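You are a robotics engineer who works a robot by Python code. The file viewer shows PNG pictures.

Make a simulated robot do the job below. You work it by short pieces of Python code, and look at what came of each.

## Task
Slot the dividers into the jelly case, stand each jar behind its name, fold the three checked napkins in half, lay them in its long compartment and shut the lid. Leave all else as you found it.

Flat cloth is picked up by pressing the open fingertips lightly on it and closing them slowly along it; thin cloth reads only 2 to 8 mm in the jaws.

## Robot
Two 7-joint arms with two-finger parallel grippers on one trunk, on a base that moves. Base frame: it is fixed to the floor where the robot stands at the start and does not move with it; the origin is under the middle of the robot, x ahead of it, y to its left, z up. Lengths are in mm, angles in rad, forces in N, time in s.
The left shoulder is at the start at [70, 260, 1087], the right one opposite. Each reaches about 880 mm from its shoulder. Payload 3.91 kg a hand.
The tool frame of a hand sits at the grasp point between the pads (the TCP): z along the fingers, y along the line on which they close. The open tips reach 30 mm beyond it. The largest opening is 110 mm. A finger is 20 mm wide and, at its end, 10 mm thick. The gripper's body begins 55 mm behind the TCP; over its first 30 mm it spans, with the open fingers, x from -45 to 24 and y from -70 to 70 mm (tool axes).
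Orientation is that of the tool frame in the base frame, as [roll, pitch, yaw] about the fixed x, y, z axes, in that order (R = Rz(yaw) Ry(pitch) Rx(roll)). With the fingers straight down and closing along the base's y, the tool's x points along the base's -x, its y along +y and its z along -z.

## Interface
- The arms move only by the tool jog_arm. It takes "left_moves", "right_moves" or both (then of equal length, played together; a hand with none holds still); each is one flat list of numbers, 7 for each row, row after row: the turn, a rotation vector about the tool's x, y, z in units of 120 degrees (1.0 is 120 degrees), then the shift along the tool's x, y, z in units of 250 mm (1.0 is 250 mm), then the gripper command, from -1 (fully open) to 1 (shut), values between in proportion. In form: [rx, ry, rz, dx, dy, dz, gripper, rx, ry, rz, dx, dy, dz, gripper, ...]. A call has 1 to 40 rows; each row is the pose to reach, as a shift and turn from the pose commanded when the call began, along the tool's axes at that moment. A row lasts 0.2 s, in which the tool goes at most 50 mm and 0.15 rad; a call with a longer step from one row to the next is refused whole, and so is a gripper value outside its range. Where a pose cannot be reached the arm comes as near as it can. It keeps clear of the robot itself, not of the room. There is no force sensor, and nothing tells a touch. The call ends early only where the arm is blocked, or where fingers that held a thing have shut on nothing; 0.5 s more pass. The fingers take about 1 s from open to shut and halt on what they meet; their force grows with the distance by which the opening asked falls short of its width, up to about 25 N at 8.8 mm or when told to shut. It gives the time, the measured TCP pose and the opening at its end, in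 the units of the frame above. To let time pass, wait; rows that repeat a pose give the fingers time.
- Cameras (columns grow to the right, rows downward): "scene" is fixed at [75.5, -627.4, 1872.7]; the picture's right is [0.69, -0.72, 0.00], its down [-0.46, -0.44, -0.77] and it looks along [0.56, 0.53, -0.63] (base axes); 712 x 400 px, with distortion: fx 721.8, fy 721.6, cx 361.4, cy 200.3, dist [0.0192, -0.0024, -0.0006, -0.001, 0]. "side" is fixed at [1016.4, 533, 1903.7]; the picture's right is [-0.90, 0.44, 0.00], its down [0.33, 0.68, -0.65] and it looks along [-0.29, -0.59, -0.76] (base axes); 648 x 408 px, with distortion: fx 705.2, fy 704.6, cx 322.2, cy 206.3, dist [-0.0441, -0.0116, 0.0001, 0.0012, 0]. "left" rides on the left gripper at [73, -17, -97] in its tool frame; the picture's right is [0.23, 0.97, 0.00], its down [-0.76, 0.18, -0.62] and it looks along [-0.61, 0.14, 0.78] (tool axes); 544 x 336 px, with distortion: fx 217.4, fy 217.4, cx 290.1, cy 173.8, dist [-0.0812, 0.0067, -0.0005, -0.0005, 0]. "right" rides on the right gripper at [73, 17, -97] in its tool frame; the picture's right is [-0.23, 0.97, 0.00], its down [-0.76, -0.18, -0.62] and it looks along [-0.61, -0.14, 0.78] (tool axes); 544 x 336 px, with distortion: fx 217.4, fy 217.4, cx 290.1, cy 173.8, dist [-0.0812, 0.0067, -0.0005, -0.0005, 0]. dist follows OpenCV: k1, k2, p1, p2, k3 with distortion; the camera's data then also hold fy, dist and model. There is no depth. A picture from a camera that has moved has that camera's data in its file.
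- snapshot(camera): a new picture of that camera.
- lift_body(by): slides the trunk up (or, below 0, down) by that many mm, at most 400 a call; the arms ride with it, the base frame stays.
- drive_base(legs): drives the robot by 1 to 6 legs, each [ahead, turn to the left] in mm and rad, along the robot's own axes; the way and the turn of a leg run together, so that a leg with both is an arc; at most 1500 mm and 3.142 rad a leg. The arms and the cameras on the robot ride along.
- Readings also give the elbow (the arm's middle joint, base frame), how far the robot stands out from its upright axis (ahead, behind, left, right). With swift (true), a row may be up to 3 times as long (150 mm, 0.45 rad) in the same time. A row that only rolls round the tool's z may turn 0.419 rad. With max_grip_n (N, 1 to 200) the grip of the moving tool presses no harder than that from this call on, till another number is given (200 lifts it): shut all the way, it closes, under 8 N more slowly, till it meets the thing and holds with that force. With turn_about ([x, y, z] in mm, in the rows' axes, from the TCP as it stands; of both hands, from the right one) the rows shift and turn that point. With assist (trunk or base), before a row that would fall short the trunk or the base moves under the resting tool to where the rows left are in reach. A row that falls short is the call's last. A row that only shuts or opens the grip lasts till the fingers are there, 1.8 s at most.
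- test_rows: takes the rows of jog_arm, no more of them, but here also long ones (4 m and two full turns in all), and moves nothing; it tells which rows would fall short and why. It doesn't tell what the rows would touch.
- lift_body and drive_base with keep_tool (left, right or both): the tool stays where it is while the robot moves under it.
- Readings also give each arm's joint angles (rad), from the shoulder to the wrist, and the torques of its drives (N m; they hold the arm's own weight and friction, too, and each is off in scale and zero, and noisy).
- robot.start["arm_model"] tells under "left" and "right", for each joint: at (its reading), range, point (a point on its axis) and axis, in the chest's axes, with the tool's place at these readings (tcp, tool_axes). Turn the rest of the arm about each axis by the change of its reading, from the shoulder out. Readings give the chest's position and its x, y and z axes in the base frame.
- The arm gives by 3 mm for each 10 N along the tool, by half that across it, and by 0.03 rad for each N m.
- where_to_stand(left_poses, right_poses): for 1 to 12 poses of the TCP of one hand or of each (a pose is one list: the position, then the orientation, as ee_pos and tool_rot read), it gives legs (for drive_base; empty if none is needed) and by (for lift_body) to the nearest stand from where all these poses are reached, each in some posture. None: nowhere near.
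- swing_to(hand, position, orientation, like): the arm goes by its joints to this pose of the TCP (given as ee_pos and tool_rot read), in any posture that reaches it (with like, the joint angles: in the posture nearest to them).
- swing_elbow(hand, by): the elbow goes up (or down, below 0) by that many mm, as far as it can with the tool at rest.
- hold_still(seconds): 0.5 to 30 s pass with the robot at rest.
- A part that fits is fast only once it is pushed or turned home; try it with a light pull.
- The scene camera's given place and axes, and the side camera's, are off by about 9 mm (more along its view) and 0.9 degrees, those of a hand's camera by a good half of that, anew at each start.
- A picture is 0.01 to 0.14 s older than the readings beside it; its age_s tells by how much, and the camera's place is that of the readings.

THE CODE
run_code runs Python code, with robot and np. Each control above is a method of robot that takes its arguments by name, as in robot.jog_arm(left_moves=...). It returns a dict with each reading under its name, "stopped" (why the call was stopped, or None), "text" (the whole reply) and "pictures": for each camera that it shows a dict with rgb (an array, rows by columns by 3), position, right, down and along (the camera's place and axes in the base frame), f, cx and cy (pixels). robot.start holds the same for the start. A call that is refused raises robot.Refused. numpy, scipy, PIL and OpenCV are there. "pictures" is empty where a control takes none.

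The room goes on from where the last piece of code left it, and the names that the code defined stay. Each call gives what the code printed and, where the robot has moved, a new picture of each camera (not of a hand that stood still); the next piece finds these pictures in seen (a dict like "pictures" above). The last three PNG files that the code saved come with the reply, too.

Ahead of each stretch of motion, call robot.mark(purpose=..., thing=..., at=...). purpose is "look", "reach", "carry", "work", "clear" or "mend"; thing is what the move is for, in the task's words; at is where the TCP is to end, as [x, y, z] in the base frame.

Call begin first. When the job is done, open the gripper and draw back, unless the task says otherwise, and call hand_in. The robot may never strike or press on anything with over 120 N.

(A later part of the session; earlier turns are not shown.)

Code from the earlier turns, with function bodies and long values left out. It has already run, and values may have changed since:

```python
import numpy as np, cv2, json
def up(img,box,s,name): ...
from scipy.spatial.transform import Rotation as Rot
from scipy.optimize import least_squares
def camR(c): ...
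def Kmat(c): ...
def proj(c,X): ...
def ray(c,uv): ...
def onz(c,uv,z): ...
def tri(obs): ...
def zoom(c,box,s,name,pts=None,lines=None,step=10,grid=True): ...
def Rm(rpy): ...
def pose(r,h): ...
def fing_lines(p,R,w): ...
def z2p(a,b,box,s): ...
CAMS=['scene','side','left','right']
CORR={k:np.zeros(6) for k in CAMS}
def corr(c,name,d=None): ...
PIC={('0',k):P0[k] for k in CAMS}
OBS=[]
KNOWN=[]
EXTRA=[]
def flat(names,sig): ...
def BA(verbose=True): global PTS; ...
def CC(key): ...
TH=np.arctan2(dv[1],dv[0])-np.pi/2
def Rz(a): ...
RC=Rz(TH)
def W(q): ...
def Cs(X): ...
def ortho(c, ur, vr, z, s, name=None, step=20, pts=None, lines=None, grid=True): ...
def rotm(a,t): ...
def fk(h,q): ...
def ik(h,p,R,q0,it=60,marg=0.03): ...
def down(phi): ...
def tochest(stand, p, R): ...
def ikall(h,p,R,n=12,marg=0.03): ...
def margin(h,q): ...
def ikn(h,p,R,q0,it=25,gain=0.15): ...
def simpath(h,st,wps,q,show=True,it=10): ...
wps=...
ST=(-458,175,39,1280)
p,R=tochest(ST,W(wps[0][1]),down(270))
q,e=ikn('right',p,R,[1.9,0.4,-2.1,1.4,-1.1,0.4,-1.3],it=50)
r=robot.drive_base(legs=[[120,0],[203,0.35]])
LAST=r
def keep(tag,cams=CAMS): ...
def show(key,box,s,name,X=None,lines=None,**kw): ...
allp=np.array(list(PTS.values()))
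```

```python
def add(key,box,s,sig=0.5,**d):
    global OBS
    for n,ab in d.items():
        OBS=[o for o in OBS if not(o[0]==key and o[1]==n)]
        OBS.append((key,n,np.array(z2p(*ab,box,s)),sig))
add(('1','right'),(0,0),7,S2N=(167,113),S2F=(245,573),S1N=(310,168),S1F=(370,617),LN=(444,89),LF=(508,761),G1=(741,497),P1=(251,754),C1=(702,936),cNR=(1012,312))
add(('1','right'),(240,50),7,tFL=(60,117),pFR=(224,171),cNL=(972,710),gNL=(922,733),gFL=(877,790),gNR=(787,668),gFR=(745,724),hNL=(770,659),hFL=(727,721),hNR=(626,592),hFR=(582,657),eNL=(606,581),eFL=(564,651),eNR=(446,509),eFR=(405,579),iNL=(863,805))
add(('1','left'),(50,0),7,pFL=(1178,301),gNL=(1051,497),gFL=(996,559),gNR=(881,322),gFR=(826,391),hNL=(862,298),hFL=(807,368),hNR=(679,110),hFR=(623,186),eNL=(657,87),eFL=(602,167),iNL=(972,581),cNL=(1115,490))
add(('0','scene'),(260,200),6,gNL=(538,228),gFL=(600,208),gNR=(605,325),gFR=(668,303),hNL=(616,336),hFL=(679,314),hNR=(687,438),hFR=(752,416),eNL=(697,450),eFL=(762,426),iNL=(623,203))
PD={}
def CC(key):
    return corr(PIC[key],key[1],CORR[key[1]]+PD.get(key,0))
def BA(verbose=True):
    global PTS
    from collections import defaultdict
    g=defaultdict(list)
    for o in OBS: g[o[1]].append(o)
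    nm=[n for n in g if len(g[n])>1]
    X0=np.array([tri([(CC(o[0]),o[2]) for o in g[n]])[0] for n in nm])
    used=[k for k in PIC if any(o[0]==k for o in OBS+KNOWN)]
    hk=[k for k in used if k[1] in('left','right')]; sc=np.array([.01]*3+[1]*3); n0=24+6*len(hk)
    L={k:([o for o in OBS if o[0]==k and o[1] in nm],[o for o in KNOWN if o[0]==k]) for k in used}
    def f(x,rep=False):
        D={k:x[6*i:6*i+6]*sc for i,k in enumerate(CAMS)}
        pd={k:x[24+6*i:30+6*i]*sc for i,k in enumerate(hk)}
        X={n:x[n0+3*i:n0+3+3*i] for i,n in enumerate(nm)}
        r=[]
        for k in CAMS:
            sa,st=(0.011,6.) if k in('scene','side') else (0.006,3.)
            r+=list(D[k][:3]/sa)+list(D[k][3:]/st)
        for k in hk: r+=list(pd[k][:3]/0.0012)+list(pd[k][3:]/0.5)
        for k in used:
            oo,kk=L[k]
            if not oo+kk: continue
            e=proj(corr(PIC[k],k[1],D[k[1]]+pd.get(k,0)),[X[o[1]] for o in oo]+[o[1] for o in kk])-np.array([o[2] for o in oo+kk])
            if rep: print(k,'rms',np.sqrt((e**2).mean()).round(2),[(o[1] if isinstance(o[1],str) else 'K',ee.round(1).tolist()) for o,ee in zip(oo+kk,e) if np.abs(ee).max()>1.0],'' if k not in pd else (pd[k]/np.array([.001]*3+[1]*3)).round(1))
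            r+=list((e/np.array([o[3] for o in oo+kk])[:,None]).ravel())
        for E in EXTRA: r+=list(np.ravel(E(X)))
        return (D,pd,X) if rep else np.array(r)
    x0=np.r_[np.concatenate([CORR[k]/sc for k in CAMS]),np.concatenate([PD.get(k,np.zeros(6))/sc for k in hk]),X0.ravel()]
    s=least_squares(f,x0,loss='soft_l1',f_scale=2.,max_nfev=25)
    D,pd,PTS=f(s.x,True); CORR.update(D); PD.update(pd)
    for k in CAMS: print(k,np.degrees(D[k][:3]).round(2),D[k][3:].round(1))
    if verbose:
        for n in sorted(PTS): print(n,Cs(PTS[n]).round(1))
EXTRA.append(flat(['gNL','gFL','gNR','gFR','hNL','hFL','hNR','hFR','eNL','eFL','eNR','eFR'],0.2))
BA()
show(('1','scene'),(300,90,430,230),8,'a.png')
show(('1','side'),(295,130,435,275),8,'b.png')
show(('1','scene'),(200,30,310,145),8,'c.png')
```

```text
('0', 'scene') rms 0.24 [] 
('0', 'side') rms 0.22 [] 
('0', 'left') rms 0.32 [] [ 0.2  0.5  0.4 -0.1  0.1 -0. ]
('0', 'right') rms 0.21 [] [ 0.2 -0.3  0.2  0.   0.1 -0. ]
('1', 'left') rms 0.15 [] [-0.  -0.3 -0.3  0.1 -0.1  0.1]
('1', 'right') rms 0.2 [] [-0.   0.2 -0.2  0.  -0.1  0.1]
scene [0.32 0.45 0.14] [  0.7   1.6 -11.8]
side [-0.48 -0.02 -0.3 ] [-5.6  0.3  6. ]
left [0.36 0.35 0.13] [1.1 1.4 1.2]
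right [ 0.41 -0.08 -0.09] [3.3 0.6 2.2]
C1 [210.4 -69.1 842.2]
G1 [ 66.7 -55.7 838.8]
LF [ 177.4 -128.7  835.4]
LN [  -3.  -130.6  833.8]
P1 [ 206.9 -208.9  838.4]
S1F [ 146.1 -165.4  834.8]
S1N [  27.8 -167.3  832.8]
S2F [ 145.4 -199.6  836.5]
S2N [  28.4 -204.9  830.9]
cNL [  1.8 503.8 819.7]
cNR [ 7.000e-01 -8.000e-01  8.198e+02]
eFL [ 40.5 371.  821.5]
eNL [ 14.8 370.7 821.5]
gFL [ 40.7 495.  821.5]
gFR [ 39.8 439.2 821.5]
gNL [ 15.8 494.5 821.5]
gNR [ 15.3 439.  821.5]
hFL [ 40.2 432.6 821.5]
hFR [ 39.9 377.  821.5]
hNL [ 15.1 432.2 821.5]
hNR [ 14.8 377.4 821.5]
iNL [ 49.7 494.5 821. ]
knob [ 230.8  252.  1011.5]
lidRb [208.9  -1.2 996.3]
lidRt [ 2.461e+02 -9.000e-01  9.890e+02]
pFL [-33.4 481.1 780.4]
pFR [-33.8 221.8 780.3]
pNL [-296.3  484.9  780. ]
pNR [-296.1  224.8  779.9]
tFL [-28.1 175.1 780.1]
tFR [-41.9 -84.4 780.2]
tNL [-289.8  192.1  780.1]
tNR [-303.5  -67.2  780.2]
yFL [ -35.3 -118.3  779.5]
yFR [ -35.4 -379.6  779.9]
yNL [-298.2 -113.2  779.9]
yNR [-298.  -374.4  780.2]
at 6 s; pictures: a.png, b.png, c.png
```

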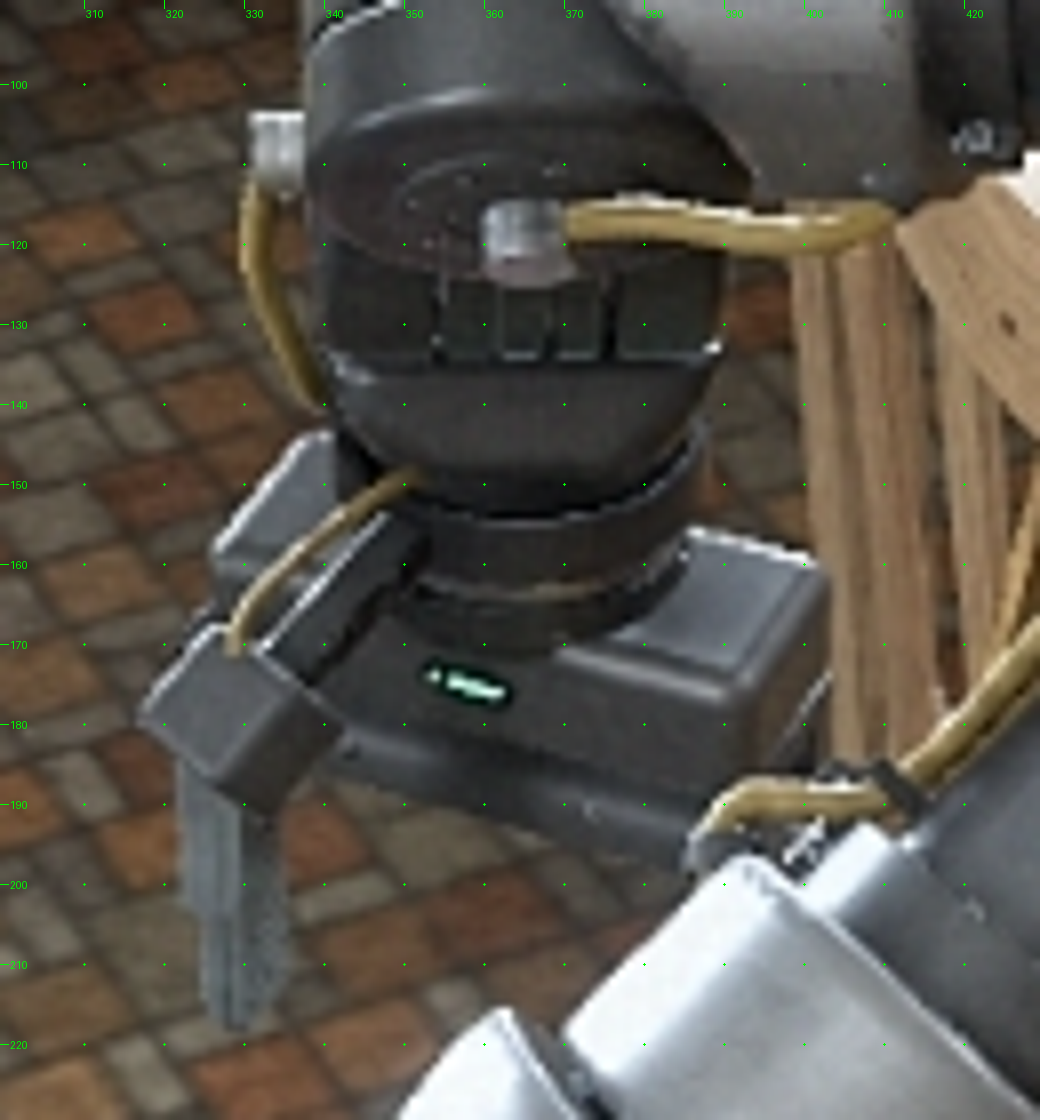

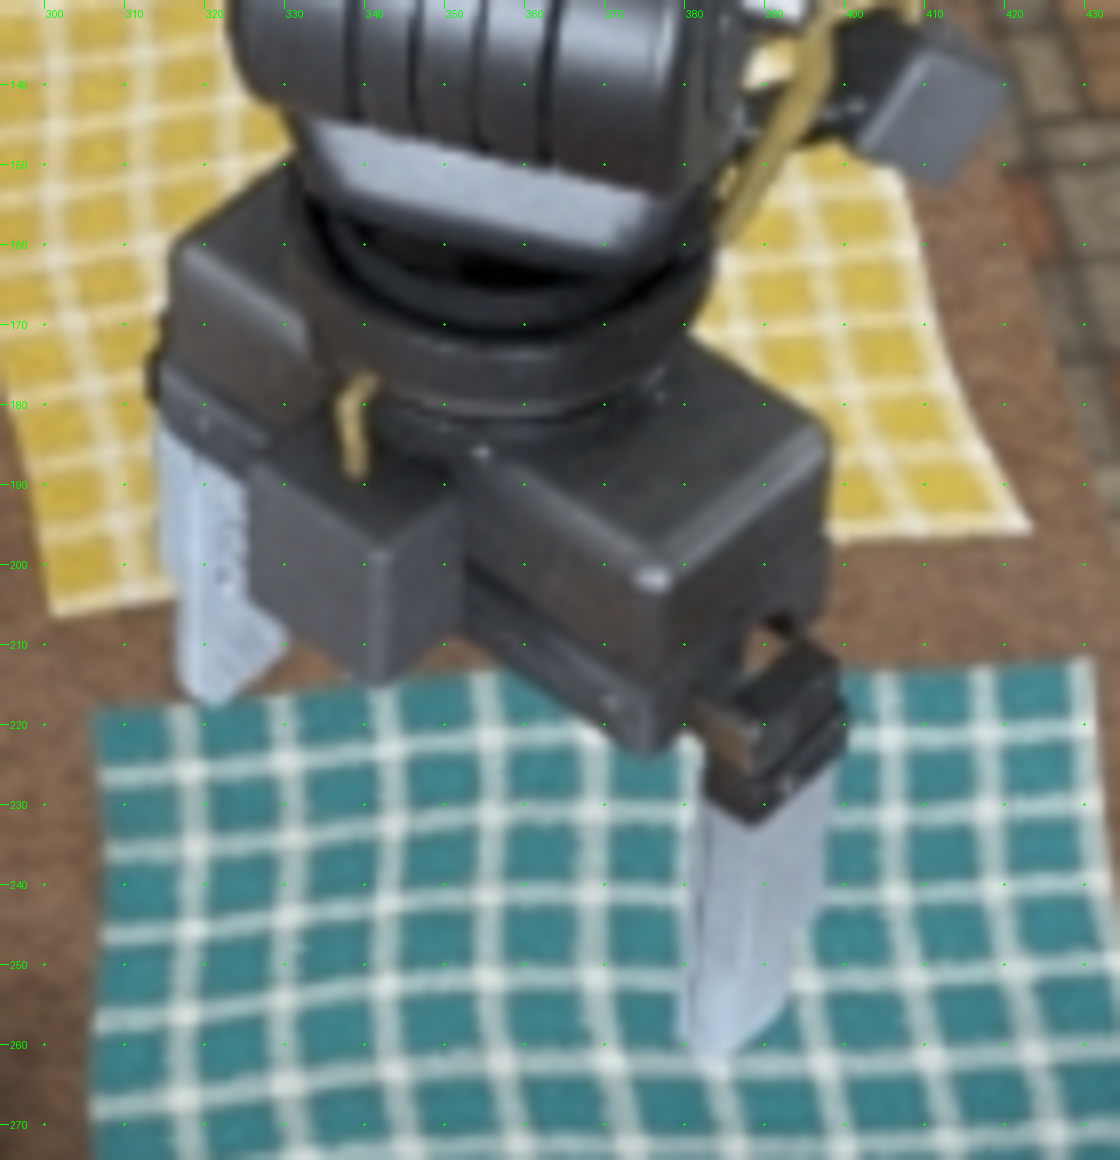

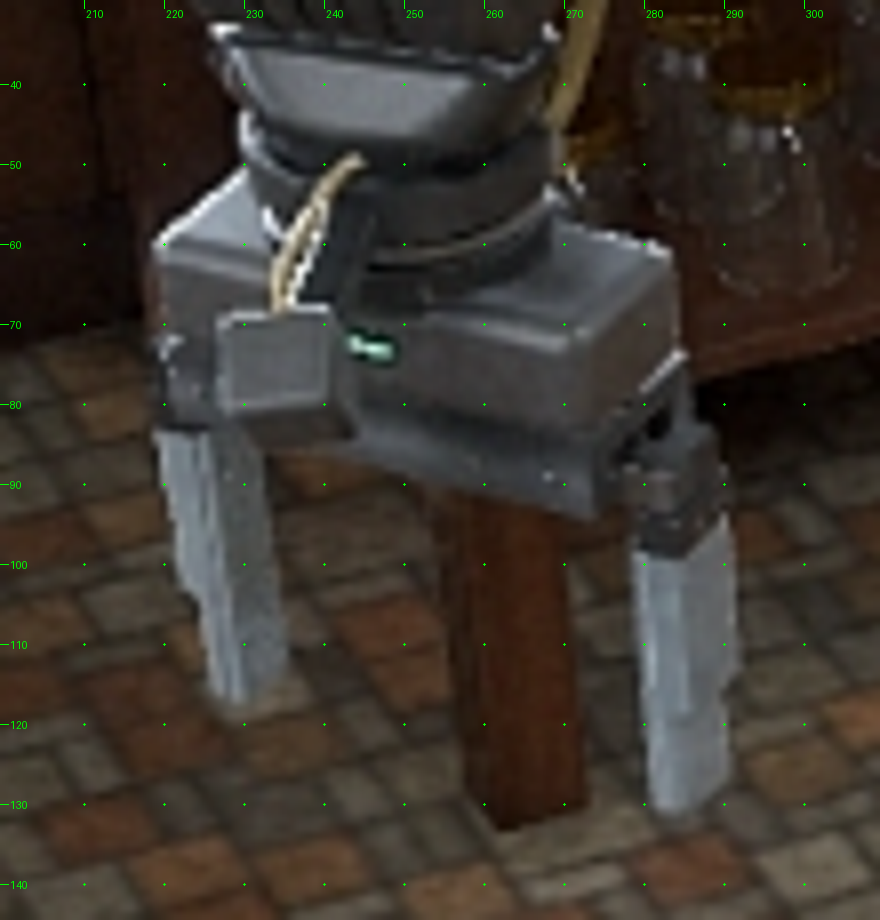

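```python
GRIP={'left':110.,'right':110.}
def cur(h):
    p,R=pose(LAST,h); return p,R
def phi_of(R):
    x=RC.T@R[:,0]; return np.degrees(np.arctan2(-x[1],-x[0]))
def st(h=None):
    for k in ([h] if h else ['left','right']):
        p,R=cur(k); z=RC.T@R[:,2]
        print(k,'uvz',Cs(p).round(1),'phi',round(phi_of(R),2),'zaxis',z.round(4),'w',LAST[k+'_gripper_width'],'q',np.round(LAST[k+'_joint angles'],2))
def ori(phi,pitch=0,roll=0):
    # pitch about tool y, roll about tool x (deg)
    return down(phi)@Rot.from_euler('y',pitch,degrees=True).as_matrix()@Rot.from_euler('x',roll,degrees=True).as_matrix()
def state(h,near=None):
    p,R=cur(h); M=np.diag([-1,1,-1.])@RC.T@R   # = Rz(-phi) Ry Rx
    a,b,c=Rot.from_matrix(M).as_euler('ZYX',degrees=True); phi=-a
    if near is not None: phi+=360*np.round((near-phi)/360)
    return np.r_[Cs(p),phi,b,c,GRIP[h]]
PHI={'right':399.,'left':39.}
def dense(wps,rad):
    # wps: array (n, k) ; rounded corners; returns dense samples. rad: fraction/size per inner waypoint
    wps=[np.array(w,float) for w in wps]; out=[wps[0]]
    def seg(a,b,n=60): return [a+(b-a)*t for t in np.linspace(0,1,n)[1:]]
    prev=wps[0]
    for i in range(1,len(wps)-1):
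        r=rad[i-1] if hasattr(rad,'__len__') else rad
        a,b,c=wps[i-1],wps[i],wps[i+1]
        L=lambda d:max(1e-6,max(np.linalg.norm(d[7*j:7*j+3]) for j in range(len(d)//7)))
        fa=min(r/L(b-a),0.5 if i>1 else 0.95); fc=min(r/L(c-b),0.5 if i<len(wps)-2 else 0.95)
        A=b+(a-b)*fa; C=b+(c-b)*fc
        out+=seg(prev,A)
        out+=[(1-t)**2*A+2*t*(1-t)*b+t*t*C for t in np.linspace(0,1,30)[1:]]
        prev=C
    out+=seg(prev,wps[-1]); return np.array(out)
def sample(D,v,w=8.0,ease=2,gv=22.):
    nh=D.shape[1]//7; d=np.diff(D,axis=0); m=np.zeros(len(d))
    for j in range(nh):
        m=np.maximum(m,np.linalg.norm(d[:,7*j:7*j+3],axis=1)/v); m=np.maximum(m,np.linalg.norm(d[:,7*j+3:7*j+6],axis=1)/w); m=np.maximum(m,np.abs(d[:,7*j+6])/gv)
    s=np.r_[0,np.cumsum(m+1e-9)]; T=s[-1]
    for N in range(1,200):
        sp=np.minimum(1,np.minimum((np.arange(N)+1)/(ease+1),(N-np.arange(N))/(ease+1)))
        if sp.sum()>=T: break
    t=np.cumsum(sp)/sp.sum()*T
    return np.stack([np.interp(t,s,D[:,k]) for k in range(D.shape[1])],1)
def torows(h,Ssamp,s0):
    p0=W(s0[:3]);R0=ori(*s0[3:6]); rows=[]; prev=np.zeros(3)
    for s in Ssamp:
        rv=Rot.from_matrix(R0.T@ori(*s[3:6])).as_rotvec(); n=np.linalg.norm(rv)
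        if n>1e-6:
            alt=rv*(n-2*np.pi)/n
            if np.linalg.norm(alt-prev)<np.linalg.norm(rv-prev): rv=alt
        prev=rv
        rows+=list(rv/np.radians(120))+list(R0.T@(W(s[:3])-p0)/250)+[float(np.clip(1-2*s[6]/110,-1,1))]
    return [float(x) for x in rows]
def fill(w,prev):
    w=list(w)+[None]*(7-len(w)); return np.array([prev[i] if w[i] is None else w[i] for i in range(7)],float)
def plan(right=None,left=None,v=45,rad=40,w=8.0,ease=2,hold=0,gv=22.):
    hs=[h for h,x in(('left',left),('right',right)) if x is not None]; WP={}
    for h in hs:
        s=state(h,PHI[h]); L=[s]
        for x in (left if h=='left' else right):
            x=list(x)
            if len(L)==1:
                x=x+[None]*(7-len(x))
                for i in(4,5):
                    if x[i] is None: x[i]=TILT[h][i-4]
            L.append(fill(x,L[-1]))
        WP[h]=np.array(L)
    Sx=sample(dense(np.hstack([WP[h] for h in hs]),rad),v,w,ease,gv)
    if hold: Sx=np.vstack([Sx]+[Sx[-1:]]*hold)
    return {h:(Sx[:,7*i:7*i+7],WP[h][0]) for i,h in enumerate(hs)}
TILT={'left':(0,0),'right':(0,0)}
def test(pl):
    r=robot.test_rows(**{h+'_moves':torows(h,S_[np.unique(np.linspace(0,len(S_)-1,min(40,len(S_))).round().astype(int))],s0) for h,(S_,s0) in pl.items()}); print(len(list(pl.values())[0][0]),'rows:',r['text'])
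def run(pl,quiet=False,**kw):
    global LAST
    n=len(list(pl.values())[0][0]); base={h:pl[h][1] for h in pl}
    for i in range(0,n,40):
        r=robot.jog_arm(**{h+'_moves':torows(h,pl[h][0][i:i+40],base[h]) for h in pl},**kw); LAST=r
        for h in pl:
            e=pl[h][0][i:i+40][-1]; base[h]=e; GRIP[h]=e[6]; PHI[h]=e[3]; TILT[h]=(e[4],e[5])
        extra=[l for l in r['text'].split('\n') if not l.startswith(('clock','left_','right_','trunk travel','robot x','stands out','chest'))]
        if extra or r['stopped']: print('!!',r['stopped'],extra)
        if r['stopped'] or any('out of reach' in l for l in extra): break
    if not quiet:
        print('t',r['clock'],'rows',n,'chest',r['chest position'])
        for h in pl: st(h)
    return r
def go(right=None,left=None,kw={},quiet=False,**k): return run(plan(right,left,**k),quiet=quiet,**kw)
st()
pl=plan(right=[(0,60,1080,300,0,0,70),(87,-129.6,900,180,0,0,30)],rad=150); test(pl)
pl=plan(right=[(0,60,1080,300,0,0,70),(87,-129.6,900,180,0,0,30),(87,-129.6,846),(87,-129.6,930),(108,404,930,270),(108,404,848)],rad=20); test(pl)
```

```text
left uvz [-132.7  579.5 1147.8] phi 39.18 zaxis [ 0.001  -0.0012 -1.    ] w 110.0 q [ 2.26  0.2  -2.02  1.68 -1.21  0.64  3.01]
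right uvz [ -83.1  231.3 1137.8] phi 39.18 zaxis [-7.e-04  4.e-03 -1.e+00] w 110.0 q [ 2.26  0.58 -1.6   2.49 -1.28  0.61 -2.71]
30 rows: right hand would fall short: row 4, 5, 6, 7, 8, 9, 10, 11, 12, 13, 14, 15, 16, 17, 18, 19, 20, 21, 22, 23, 24, 25, 26, 27, 28, 29, 30 (row 4: joint 3, 4 at its end (1 is at the shoulder); short by 16.0 mm and 0.14 rad; another posture of the arm reaches the last pose; with assist the robot looks for a place from which the rows are in reach)
46 rows: right hand would fall short: row 4, 5, 6, 7, 8, 9, 10, 11, 12, 13, 14, 15, 16, 17, 18, 19, 20, 21, 22, 23, 24, 25, 26, 27, 28, 29 (row 4: joint 3, 4 at its end (1 is at the shoulder); short by 16.0 mm and 0.14 rad; another posture of the arm reaches the last pose; with assist the robot looks for a place from which the rows are in reach)
at 6 s; pictures: scene, side
```

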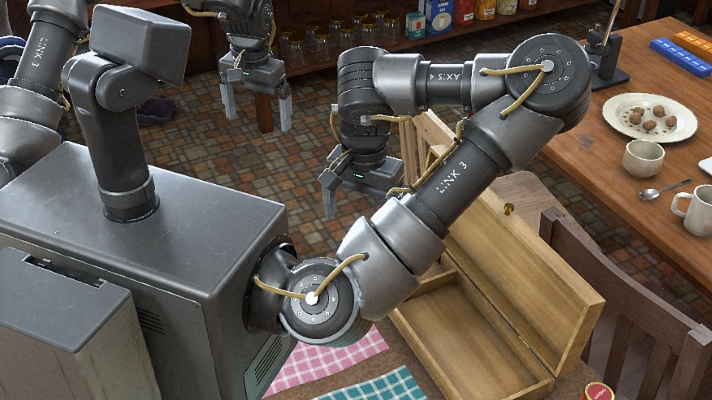

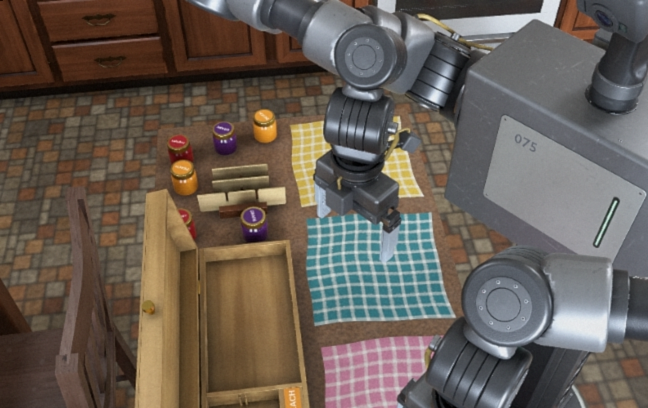

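```python
pl=plan(right=[(70,220,1000,320,0,0,80),(95,40,930,240,0,0,50),(87,-129.6,900,180,0,0,30)],rad=150); test(pl)
pl=plan(right=[(70,220,1000,320,0,0,80),(95,40,930,240,0,0,50),(87,-129.6,900,180,0,0,30),(87,-129.6,846),(87,-129.6,930),(108,404,930,270),(108,404,848)],rad=20); test(pl)
for tgt in [(61,-201,846,180),(216,-289,860,90),(24,-350,860,135),(67,-56,860,135),(210,-69,860,90)]:
    pl=plan(right=[(70,220,1000,320,0,0,80),(95,40,930,240,0,0,50),(tgt[0],tgt[1],930,tgt[3]),tgt],rad=20); test(pl)
```

```text
30 rows: every row is in reach
46 rows: right hand would fall short: row 36, 37, 38, 39, 40 (row 36: joint 1, 2 at its end (1 is at the shoulder); short by 45.0 mm and 0.122 rad; another posture of the arm reaches the last pose; with assist the robot looks for a place from which the rows are in reach)
32 rows: right hand would fall short: row 24, 25, 26, 27, 28, 29, 30, 31, 32 (row 24: joint 3, 5 at its end (1 is at the shoulder); short by 4.0 mm and 0.017 rad; another posture of the arm reaches the last pose; with assist the robot looks for a place from which the rows are in reach)
42 rows: right hand would fall short: row 26, 27, 28, 29, 30, 31, 32, 33, 34, 35, 36, 37, 38, 39, 40 (row 26: joint 3, 5 at its end (1 is at the shoulder); short by 17.0 mm and 0.122 rad; another posture of the arm reaches the last pose; with assist the robot looks for a place from which the rows are in reach)
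37 rows: right hand would fall short: row 24, 25, 26, 27, 28, 29, 30, 31, 32, 33, 34, 35, 36, 37 (row 24: joint 3, 5 at its end (1 is at the shoulder); short by 8.0 mm and 0.035 rad; another posture of the arm reaches the last pose; with assist the robot looks for a place from which the rows are in reach)
37 rows: right hand would fall short: row 32, 33, 34, 35 (row 32: joint 3, 5 at its end (1 is at the shoulder); short by 7.0 mm and 0.105 rad; another posture of the arm reaches the last pose; with assist the robot looks for a place from which the rows are in reach)
42 rows: every row is in reach
at 6 s; pictures: scene, side
```

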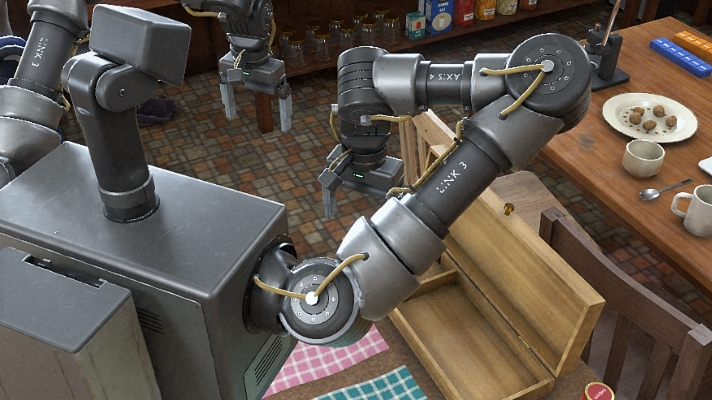

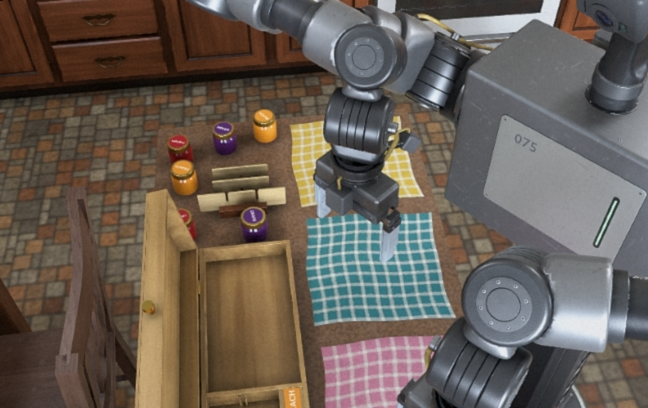

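```python
robot.mark(purpose="reach",thing="long divider",at=list(W((87,-129.6,846))))
LAST=robot.lift_body(by=73); st()
pre=[(70,220,1010,320,0,0,80),(100,40,930,240,0,0,50)]
pl=plan(right=pre+[(87,-129.6,900,180,0,0,30)],rad=150); test(pl)
pl=plan(right=pre+[(87,-129.6,900,180,0,0,30),(87,-129.6,846),(87,-129.6,910),(108,404,910,270),(108,404,848)],rad=20); test(pl)
for tgt in [(61,-201,846,180),(216,-289,860,90),(24,-350,860,135),(67,-56,860,135),(210,-69,860,90)]:
    pl=plan(right=pre+[(tgt[0],tgt[1],930,tgt[3]),tgt,(tgt[0],tgt[1],930,tgt[3]),(100,0,930),(138,464,930,90),(138,464,866,90)],rad=20); test(pl)
```

```text
left uvz [-131.   581.  1219.2] phi 39.18 zaxis [-5.0e-04 -2.5e-03 -1.0e+00] w 110.0 q [ 2.26  0.2  -2.02  1.68 -1.21  0.64  3.01]
right uvz [ -81.7  232.7 1209.8] phi 39.18 zaxis [-0.0023  0.0028 -1.    ] w 110.0 q [ 2.25  0.58 -1.6   2.5  -1.28  0.61 -2.71]
30 rows: every row is in reach
45 rows: every row is in reach
50 rows: every row is in reach
62 rows: every row is in reach
57 rows: every row is in reach
51 rows: every row is in reach
58 rows: every row is in reach
at 7 s; pictures: scene, right, left, side
```

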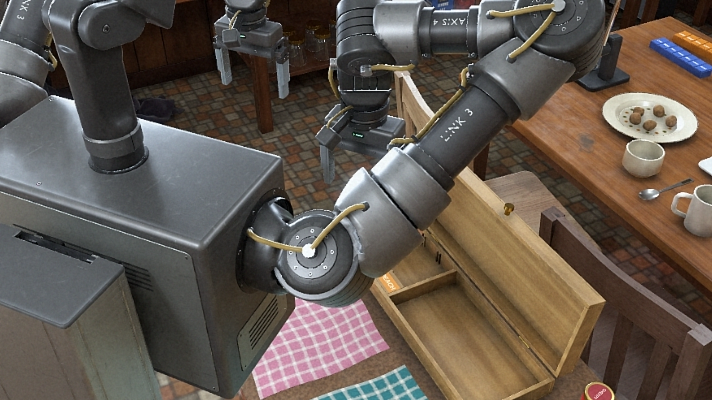

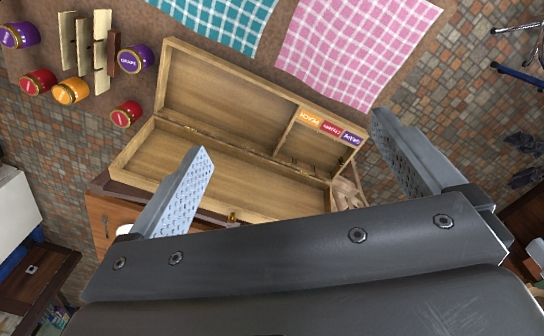

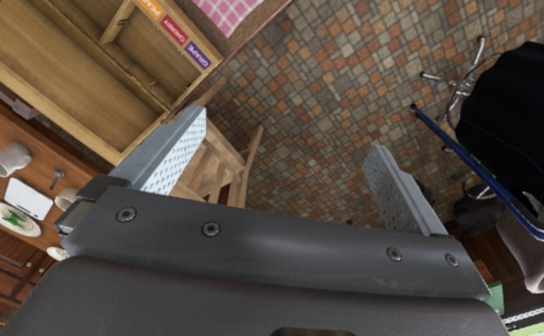

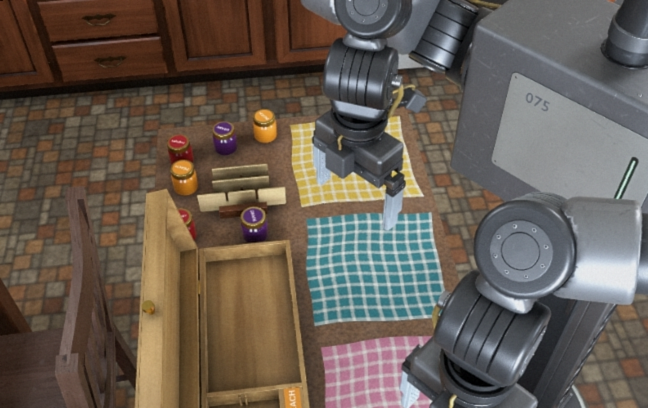

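```python
keep('2')
r=go(right=pre+[(87,-129.6,895,180,0,0,30)],rad=150)
```

```text
!! None ["right joints allow a turn about the tool's z of: [3.665, -2.269]"]
t 13.8 rows 30 chest [316.6, 34.1, 1289.8]
right uvz [  86.1 -130.4  895.6] phi -179.93 zaxis [-0.      0.0036 -1.    ] w 29.5 q [ 1.63  1.73 -2.14  2.01 -1.1  -0.22 -0.66]
at 14 s; pictures: scene, right, side
```

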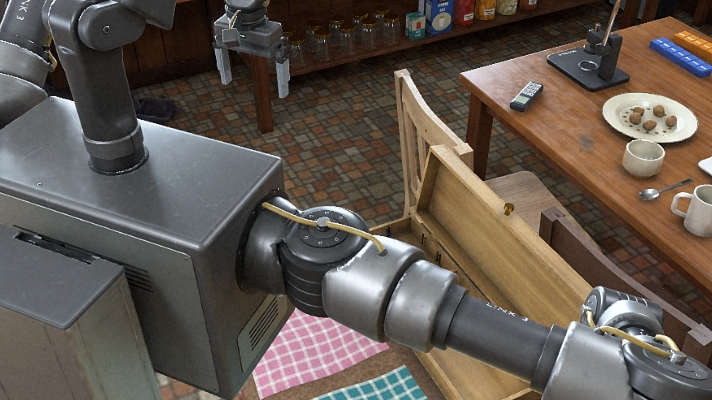

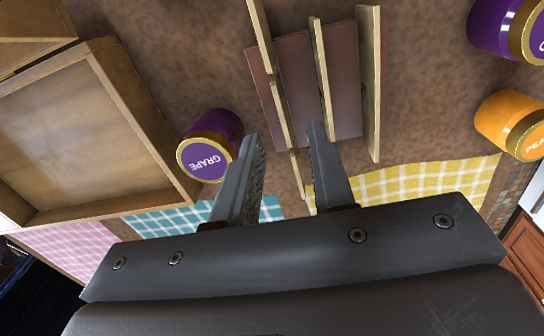

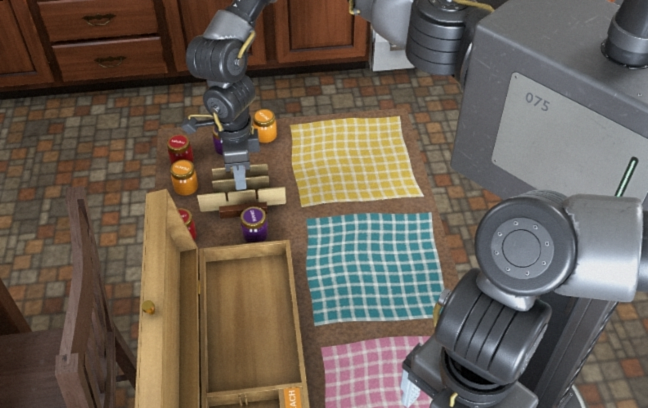

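```python
keep('3',['right','side','scene'])
allp=np.array(list(PTS.values()))
show(('3','right'),(230,0,400,120),8,'a.png',X=allp)
show(('3','right'),(230,100,400,220),8,'b.png',X=allp)
show(('3','right'),(0,10,260,240),5,'c.png',X=allp)
```

```text
at 14 s; pictures: a.png, b.png, c.png
```

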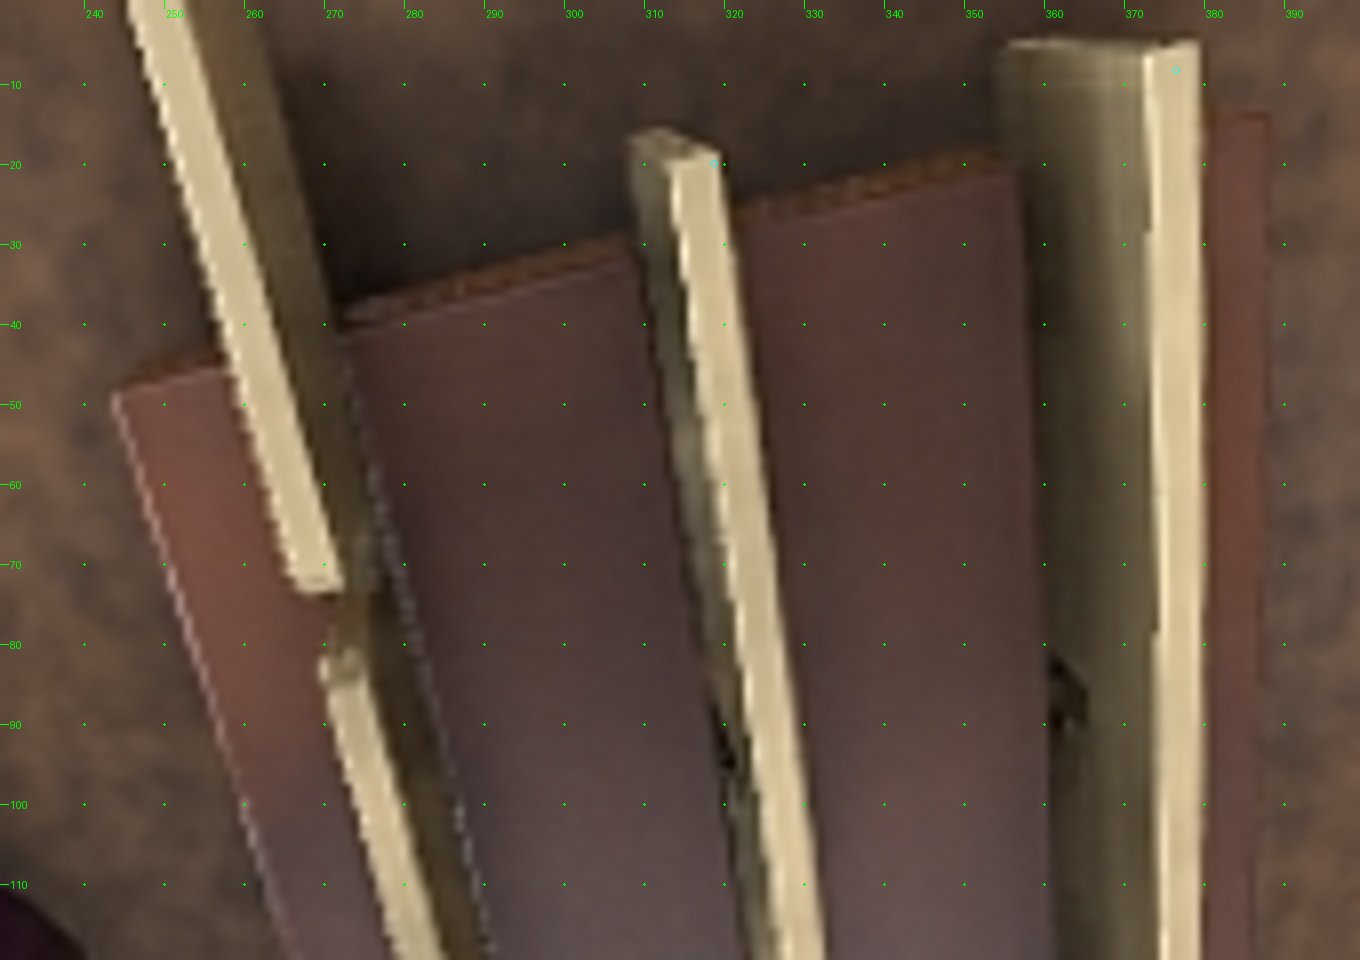

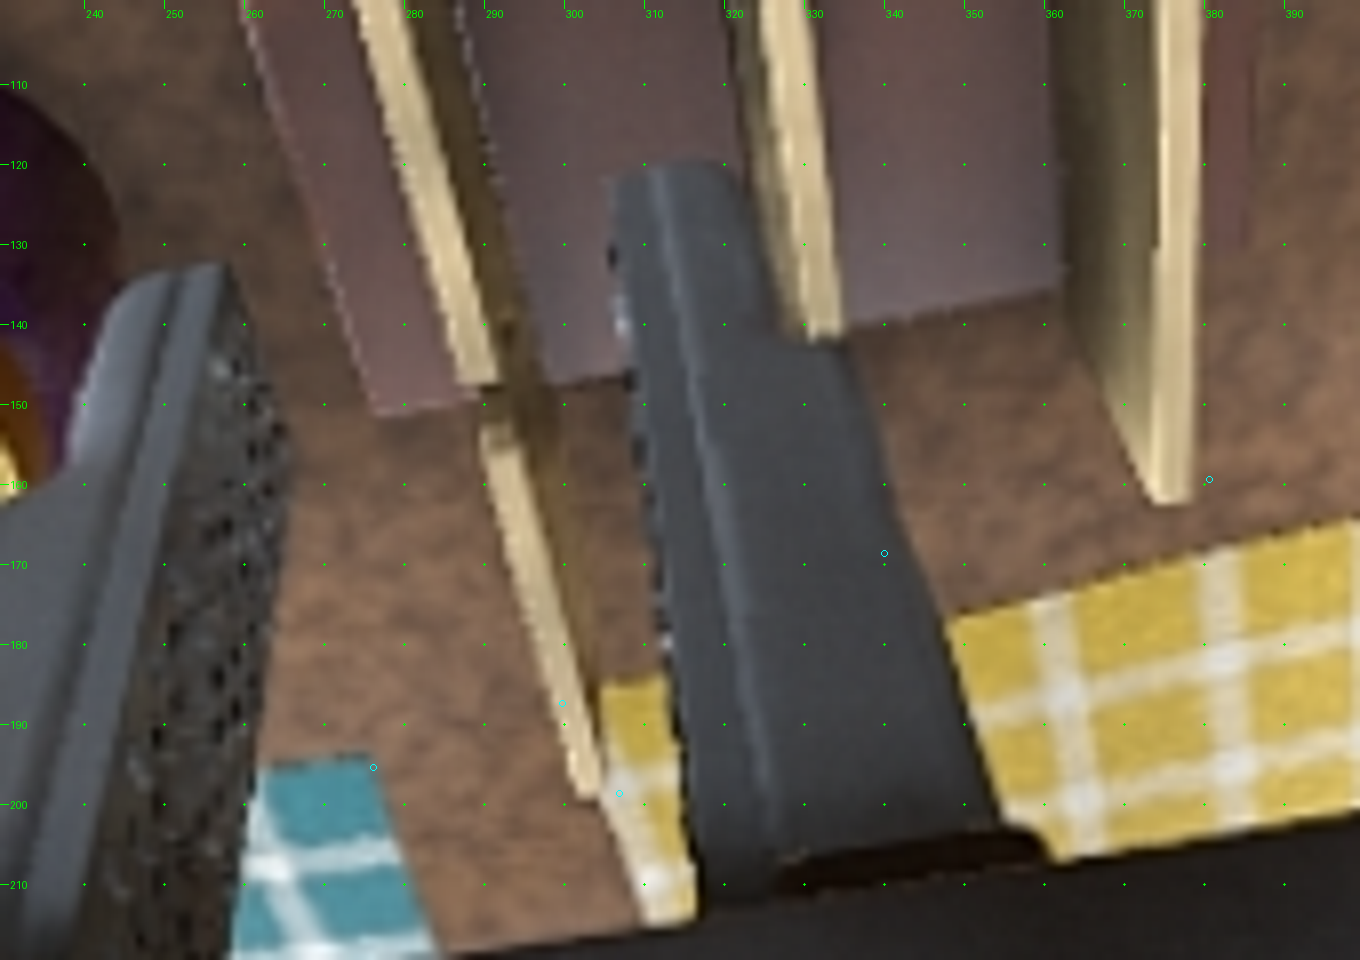

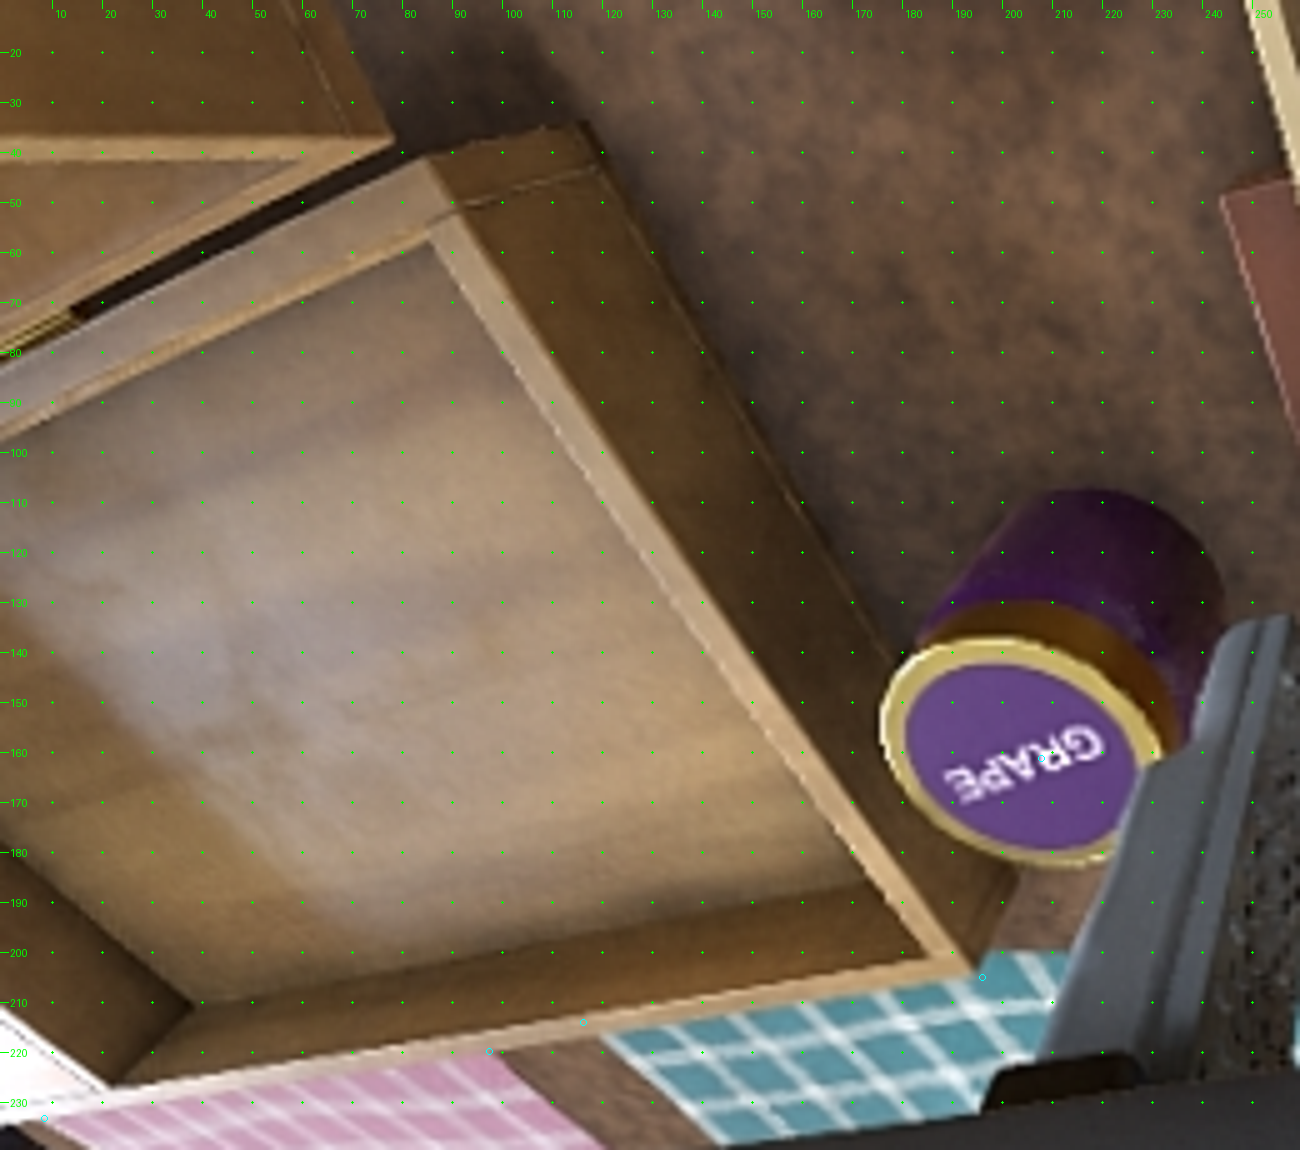

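```python
add(('3','right'),(230,0),8,S1F=(695,155),S2F=(1171,51),LsF=(334,638))
add(('3','right'),(230,100),8,LN=(590,798),S2N=(1172,503),tFR=(365,752),LsN=(491,416))
add(('3','right'),(0,10),5,cNR=(977,972),G1=(1025,756))
add(('1','right'),(0,0),7,sig=0.7,LsN=(460,341),LsF=(481,569))
add(('0','side'),(130,95),7,sig=0.7,LsF=(672,681),LsN=(884,663))
OBS=[(k,n,uv,(1.0 if n in('S1F','S1N','S2F','S2N','LF','LN') and k[0] in '01' else s)) for k,n,uv,s in OBS]
BA(False)
for n in ['LN','LsN','LsF','LF','S1N','S1F','S2N','S2F','cNR','G1','tFR']: print(n,Cs(PTS[n]).round(1))
c=CC(('3','right'))
f=lambda ab,box,z:Cs(onz(c,[z2p(*x,box,8) for x in ab],z)).round(1)
print(f([(128,0),(188,0),(298,594),(346,590),(329,688),(366,680),(671,160),(720,151),(1144,55),(1200,46)],(230,0),833.5))
print(f([(461,384),(498,380),(487,455),(521,448),(579,799),(603,795),(1153,504),(1192,501)],(230,100),833.5))
```

```text
('0', 'scene') rms 0.23 [] 
('0', 'side') rms 0.23 [] 
('0', 'left') rms 0.39 [('K', [-1.1, -0.0])] [ 0.2  0.6  0.5 -0.1  0.1 -0. ]
('0', 'right') rms 0.23 [] [ 0.  -0.2 -0.   0.   0.  -0. ]
('1', 'left') rms 0.15 [] [ 0.  -0.4 -0.3  0.2 -0.   0.1]
('1', 'right') rms 0.25 [] [-0.1  0.2 -0.1  0.  -0.1  0.2]
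('3', 'right') rms 0.1 [] [ 0.3 -0.2  0.1  0.1  0.1 -0.1]
scene [0.26 0.46 0.25] [  0.7   2.4 -11.4]
side [-0.44  0.03 -0.32] [-4.9 -0.3  5.4]
left [0.46 0.29 0.2 ] [1.1 1.2 1.1]
right [ 0.46 -0.11 -0.01] [3.8 1.3 2. ]
LN [  -2.6 -127.7  836. ]
LsN [  56.8 -128.3  836.1]
LsF [ 118.1 -128.4  836.8]
LF [ 177.9 -127.1  836.7]
S1N [  28.4 -166.   833.8]
S1F [ 146.3 -164.4  835.8]
S2N [  27.8 -200.3  834.7]
S2F [ 146.1 -199.7  836.8]
cNR [ 1.300e+00 -3.000e-01  8.202e+02]
G1 [ 67.2 -54.  840.4]
tFR [-40.5 -84.  780.1]
[[ 165.6 -125.7  833.5]
 [ 164.5 -130.   833.5]
 [ 121.5 -125.9  833.5]
 [ 120.9 -130.   833.5]
 [ 113.1 -126.3  833.5]
 [ 113.1 -129.7  833.5]
 [ 146.2 -162.7  833.5]
 [ 146.  -166.5  833.5]
 [ 146.  -198.7  833.5]
 [ 145.8 -202.9  833.5]]
[[  59.9 -125.6  833.5]
 [  59.5 -129.6  833.5]
 [  50.4 -126.3  833.5]
 [  50.5 -130.1  833.5]
 [  -4.8 -125.8  833.5]
 [  -4.8 -129.   833.5]
 [  27.2 -198.5  833.5]
 [  26.7 -202.9  833.5]]
at 14 s; pictures: none, as the robot has not moved
```

```python
robot.mark(purpose="reach",thing="long divider",at=list(W((87.5,-128.1,848))))
r=go(right=[(87.5,-128.1,870,180,0,0,24),(87.5,-128.1,848,180,0,0,20)],v=22,rad=10)
def grip(h,w,**kw):
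    global LAST
    hs=[h] if isinstance(h,str) else h
    r=robot.jog_arm(**{k+'_moves':[0,0,0,0,0,0,float(1-2*w/110)] for k in hs},**kw); LAST=r
    for k in hs: GRIP[k]=w; st(k)
    if r['stopped']: print('!!',r['stopped'])
    return r
r=grip('right',0)
```

```text
!! None ["right joints allow a turn about the tool's z of: [3.665, -2.269]"]
t 15.3 rows 5 chest [316.7, 34.2, 1289.8]
right uvz [  87.6 -127.9  847.9] phi -179.81 zaxis [ 0.005  -0.0016 -1.    ] w 20.5 q [ 1.53  1.62 -2.28  1.93 -0.85 -0.24 -0.68]
right uvz [  87.9 -128.3  847.6] phi -179.81 zaxis [ 0.005  -0.0016 -1.    ] w 3.0 q [ 1.52  1.62 -2.28  1.92 -0.85 -0.24 -0.68]
at 16 s; pictures: scene, right, side
```

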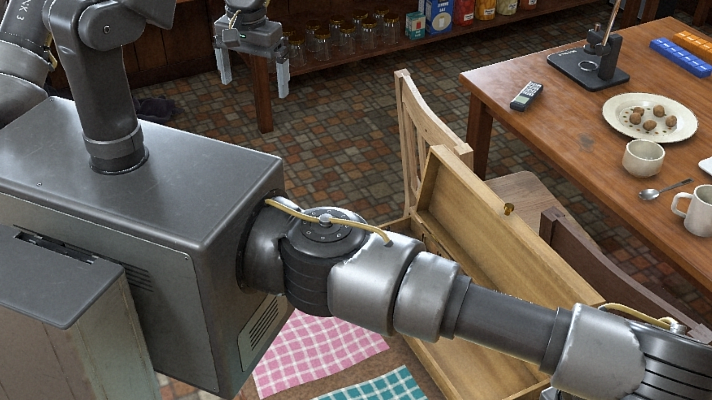

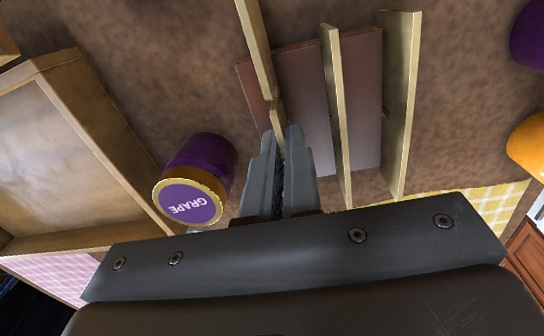

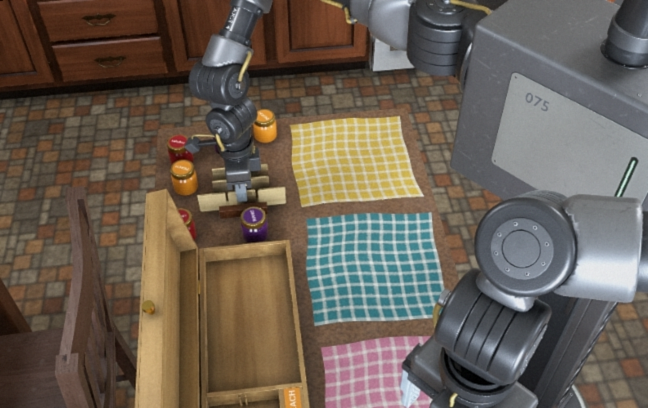

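```python
keep('4',['right','side'])
def run(pl,quiet=False,**kw):
    global LAST
    n=len(list(pl.values())[0][0]); base={h:pl[h][1] for h in pl}
    for i in range(0,n,40):
        r=robot.jog_arm(**{h+'_moves':torows(h,pl[h][0][i:i+40],base[h]) for h in pl},**kw); LAST=r
        for h in pl:
            e=pl[h][0][i:i+40][-1]; base[h]=e; GRIP[h]=e[6]; PHI[h]=e[3]; TILT[h]=(e[4],e[5])
        extra=[l for l in r['text'].split('\n') if not l.startswith(('clock','left_','right_','trunk travel','robot x','stands out','chest')) and 'joints allow a turn' not in l]
        if extra or r['stopped']: print('!!',r['stopped'],extra)
        if r['stopped'] or any('out of reach' in l for l in extra): break
    if not quiet:
        print('t',r['clock'],'rows',n,'chest',r['chest position'])
        for h in pl: st(h)
    return r
robot.mark(purpose="carry",thing="long divider",at=list(W((109.6,404.5,848))))
pl=plan(right=[(87.6,-128.1,880),(87.6,-128.1,935),(100,150,935,235),(109.6,422,925,270),(109.6,420,902,270)],rad=[10,30,80,20],v=40); test(pl)
r=run(pl)
```

```text
19 rows: every row is in reach
t 20.3 rows 19 chest [316.7, 34.5, 1289.3]
right uvz [112.8 420.4 900.8] phi -90.03 zaxis [-0.0056 -0.002  -1.    ] w 2.9 q [ 1.52  0.22 -2.    1.16 -1.14  0.14 -1.48]
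at 20 s; pictures: scene, right, side
```

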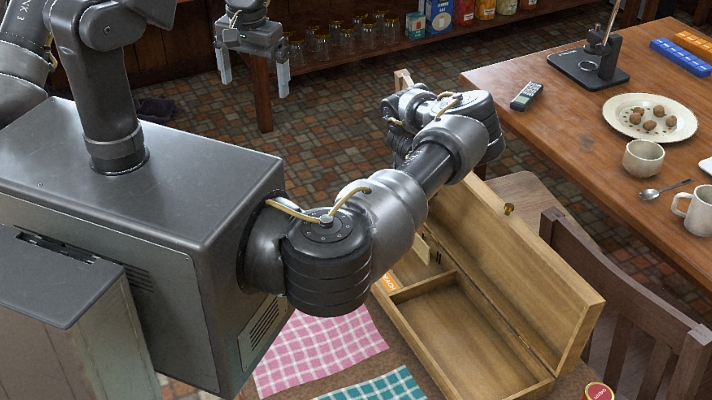

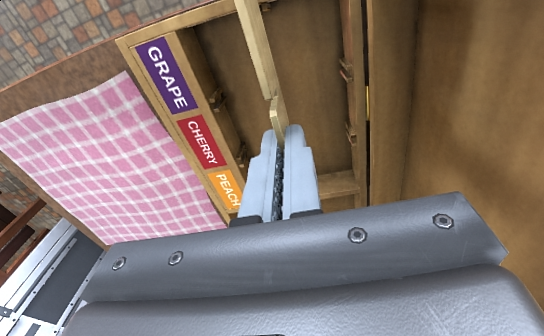

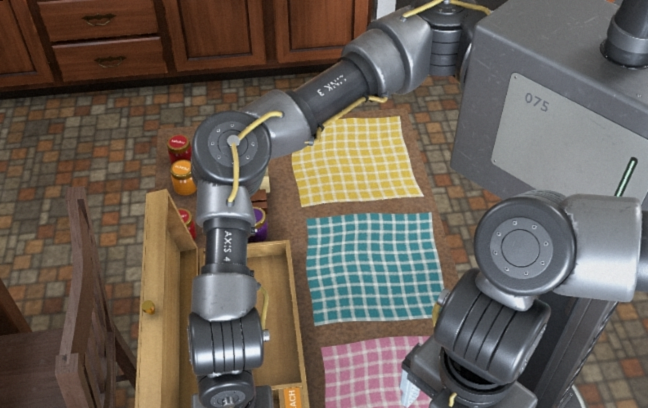

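```python
keep('5',['right','side','scene'])
keep5=snap=robot.snapshot(camera='left'); PIC[('5','left')]=dict(snap['pictures']['left'])
allp=np.array(list(PTS.values()))
show(('5','right'),(105,0,275,130),8,'a.png',X=allp)
show(('5','right'),(230,0,400,150),8,'b.png',X=allp)
show(('5','right'),(170,110,390,240),6,'c.png',X=allp)
```

```text
at 20 s; pictures: a.png, b.png, c.png
```

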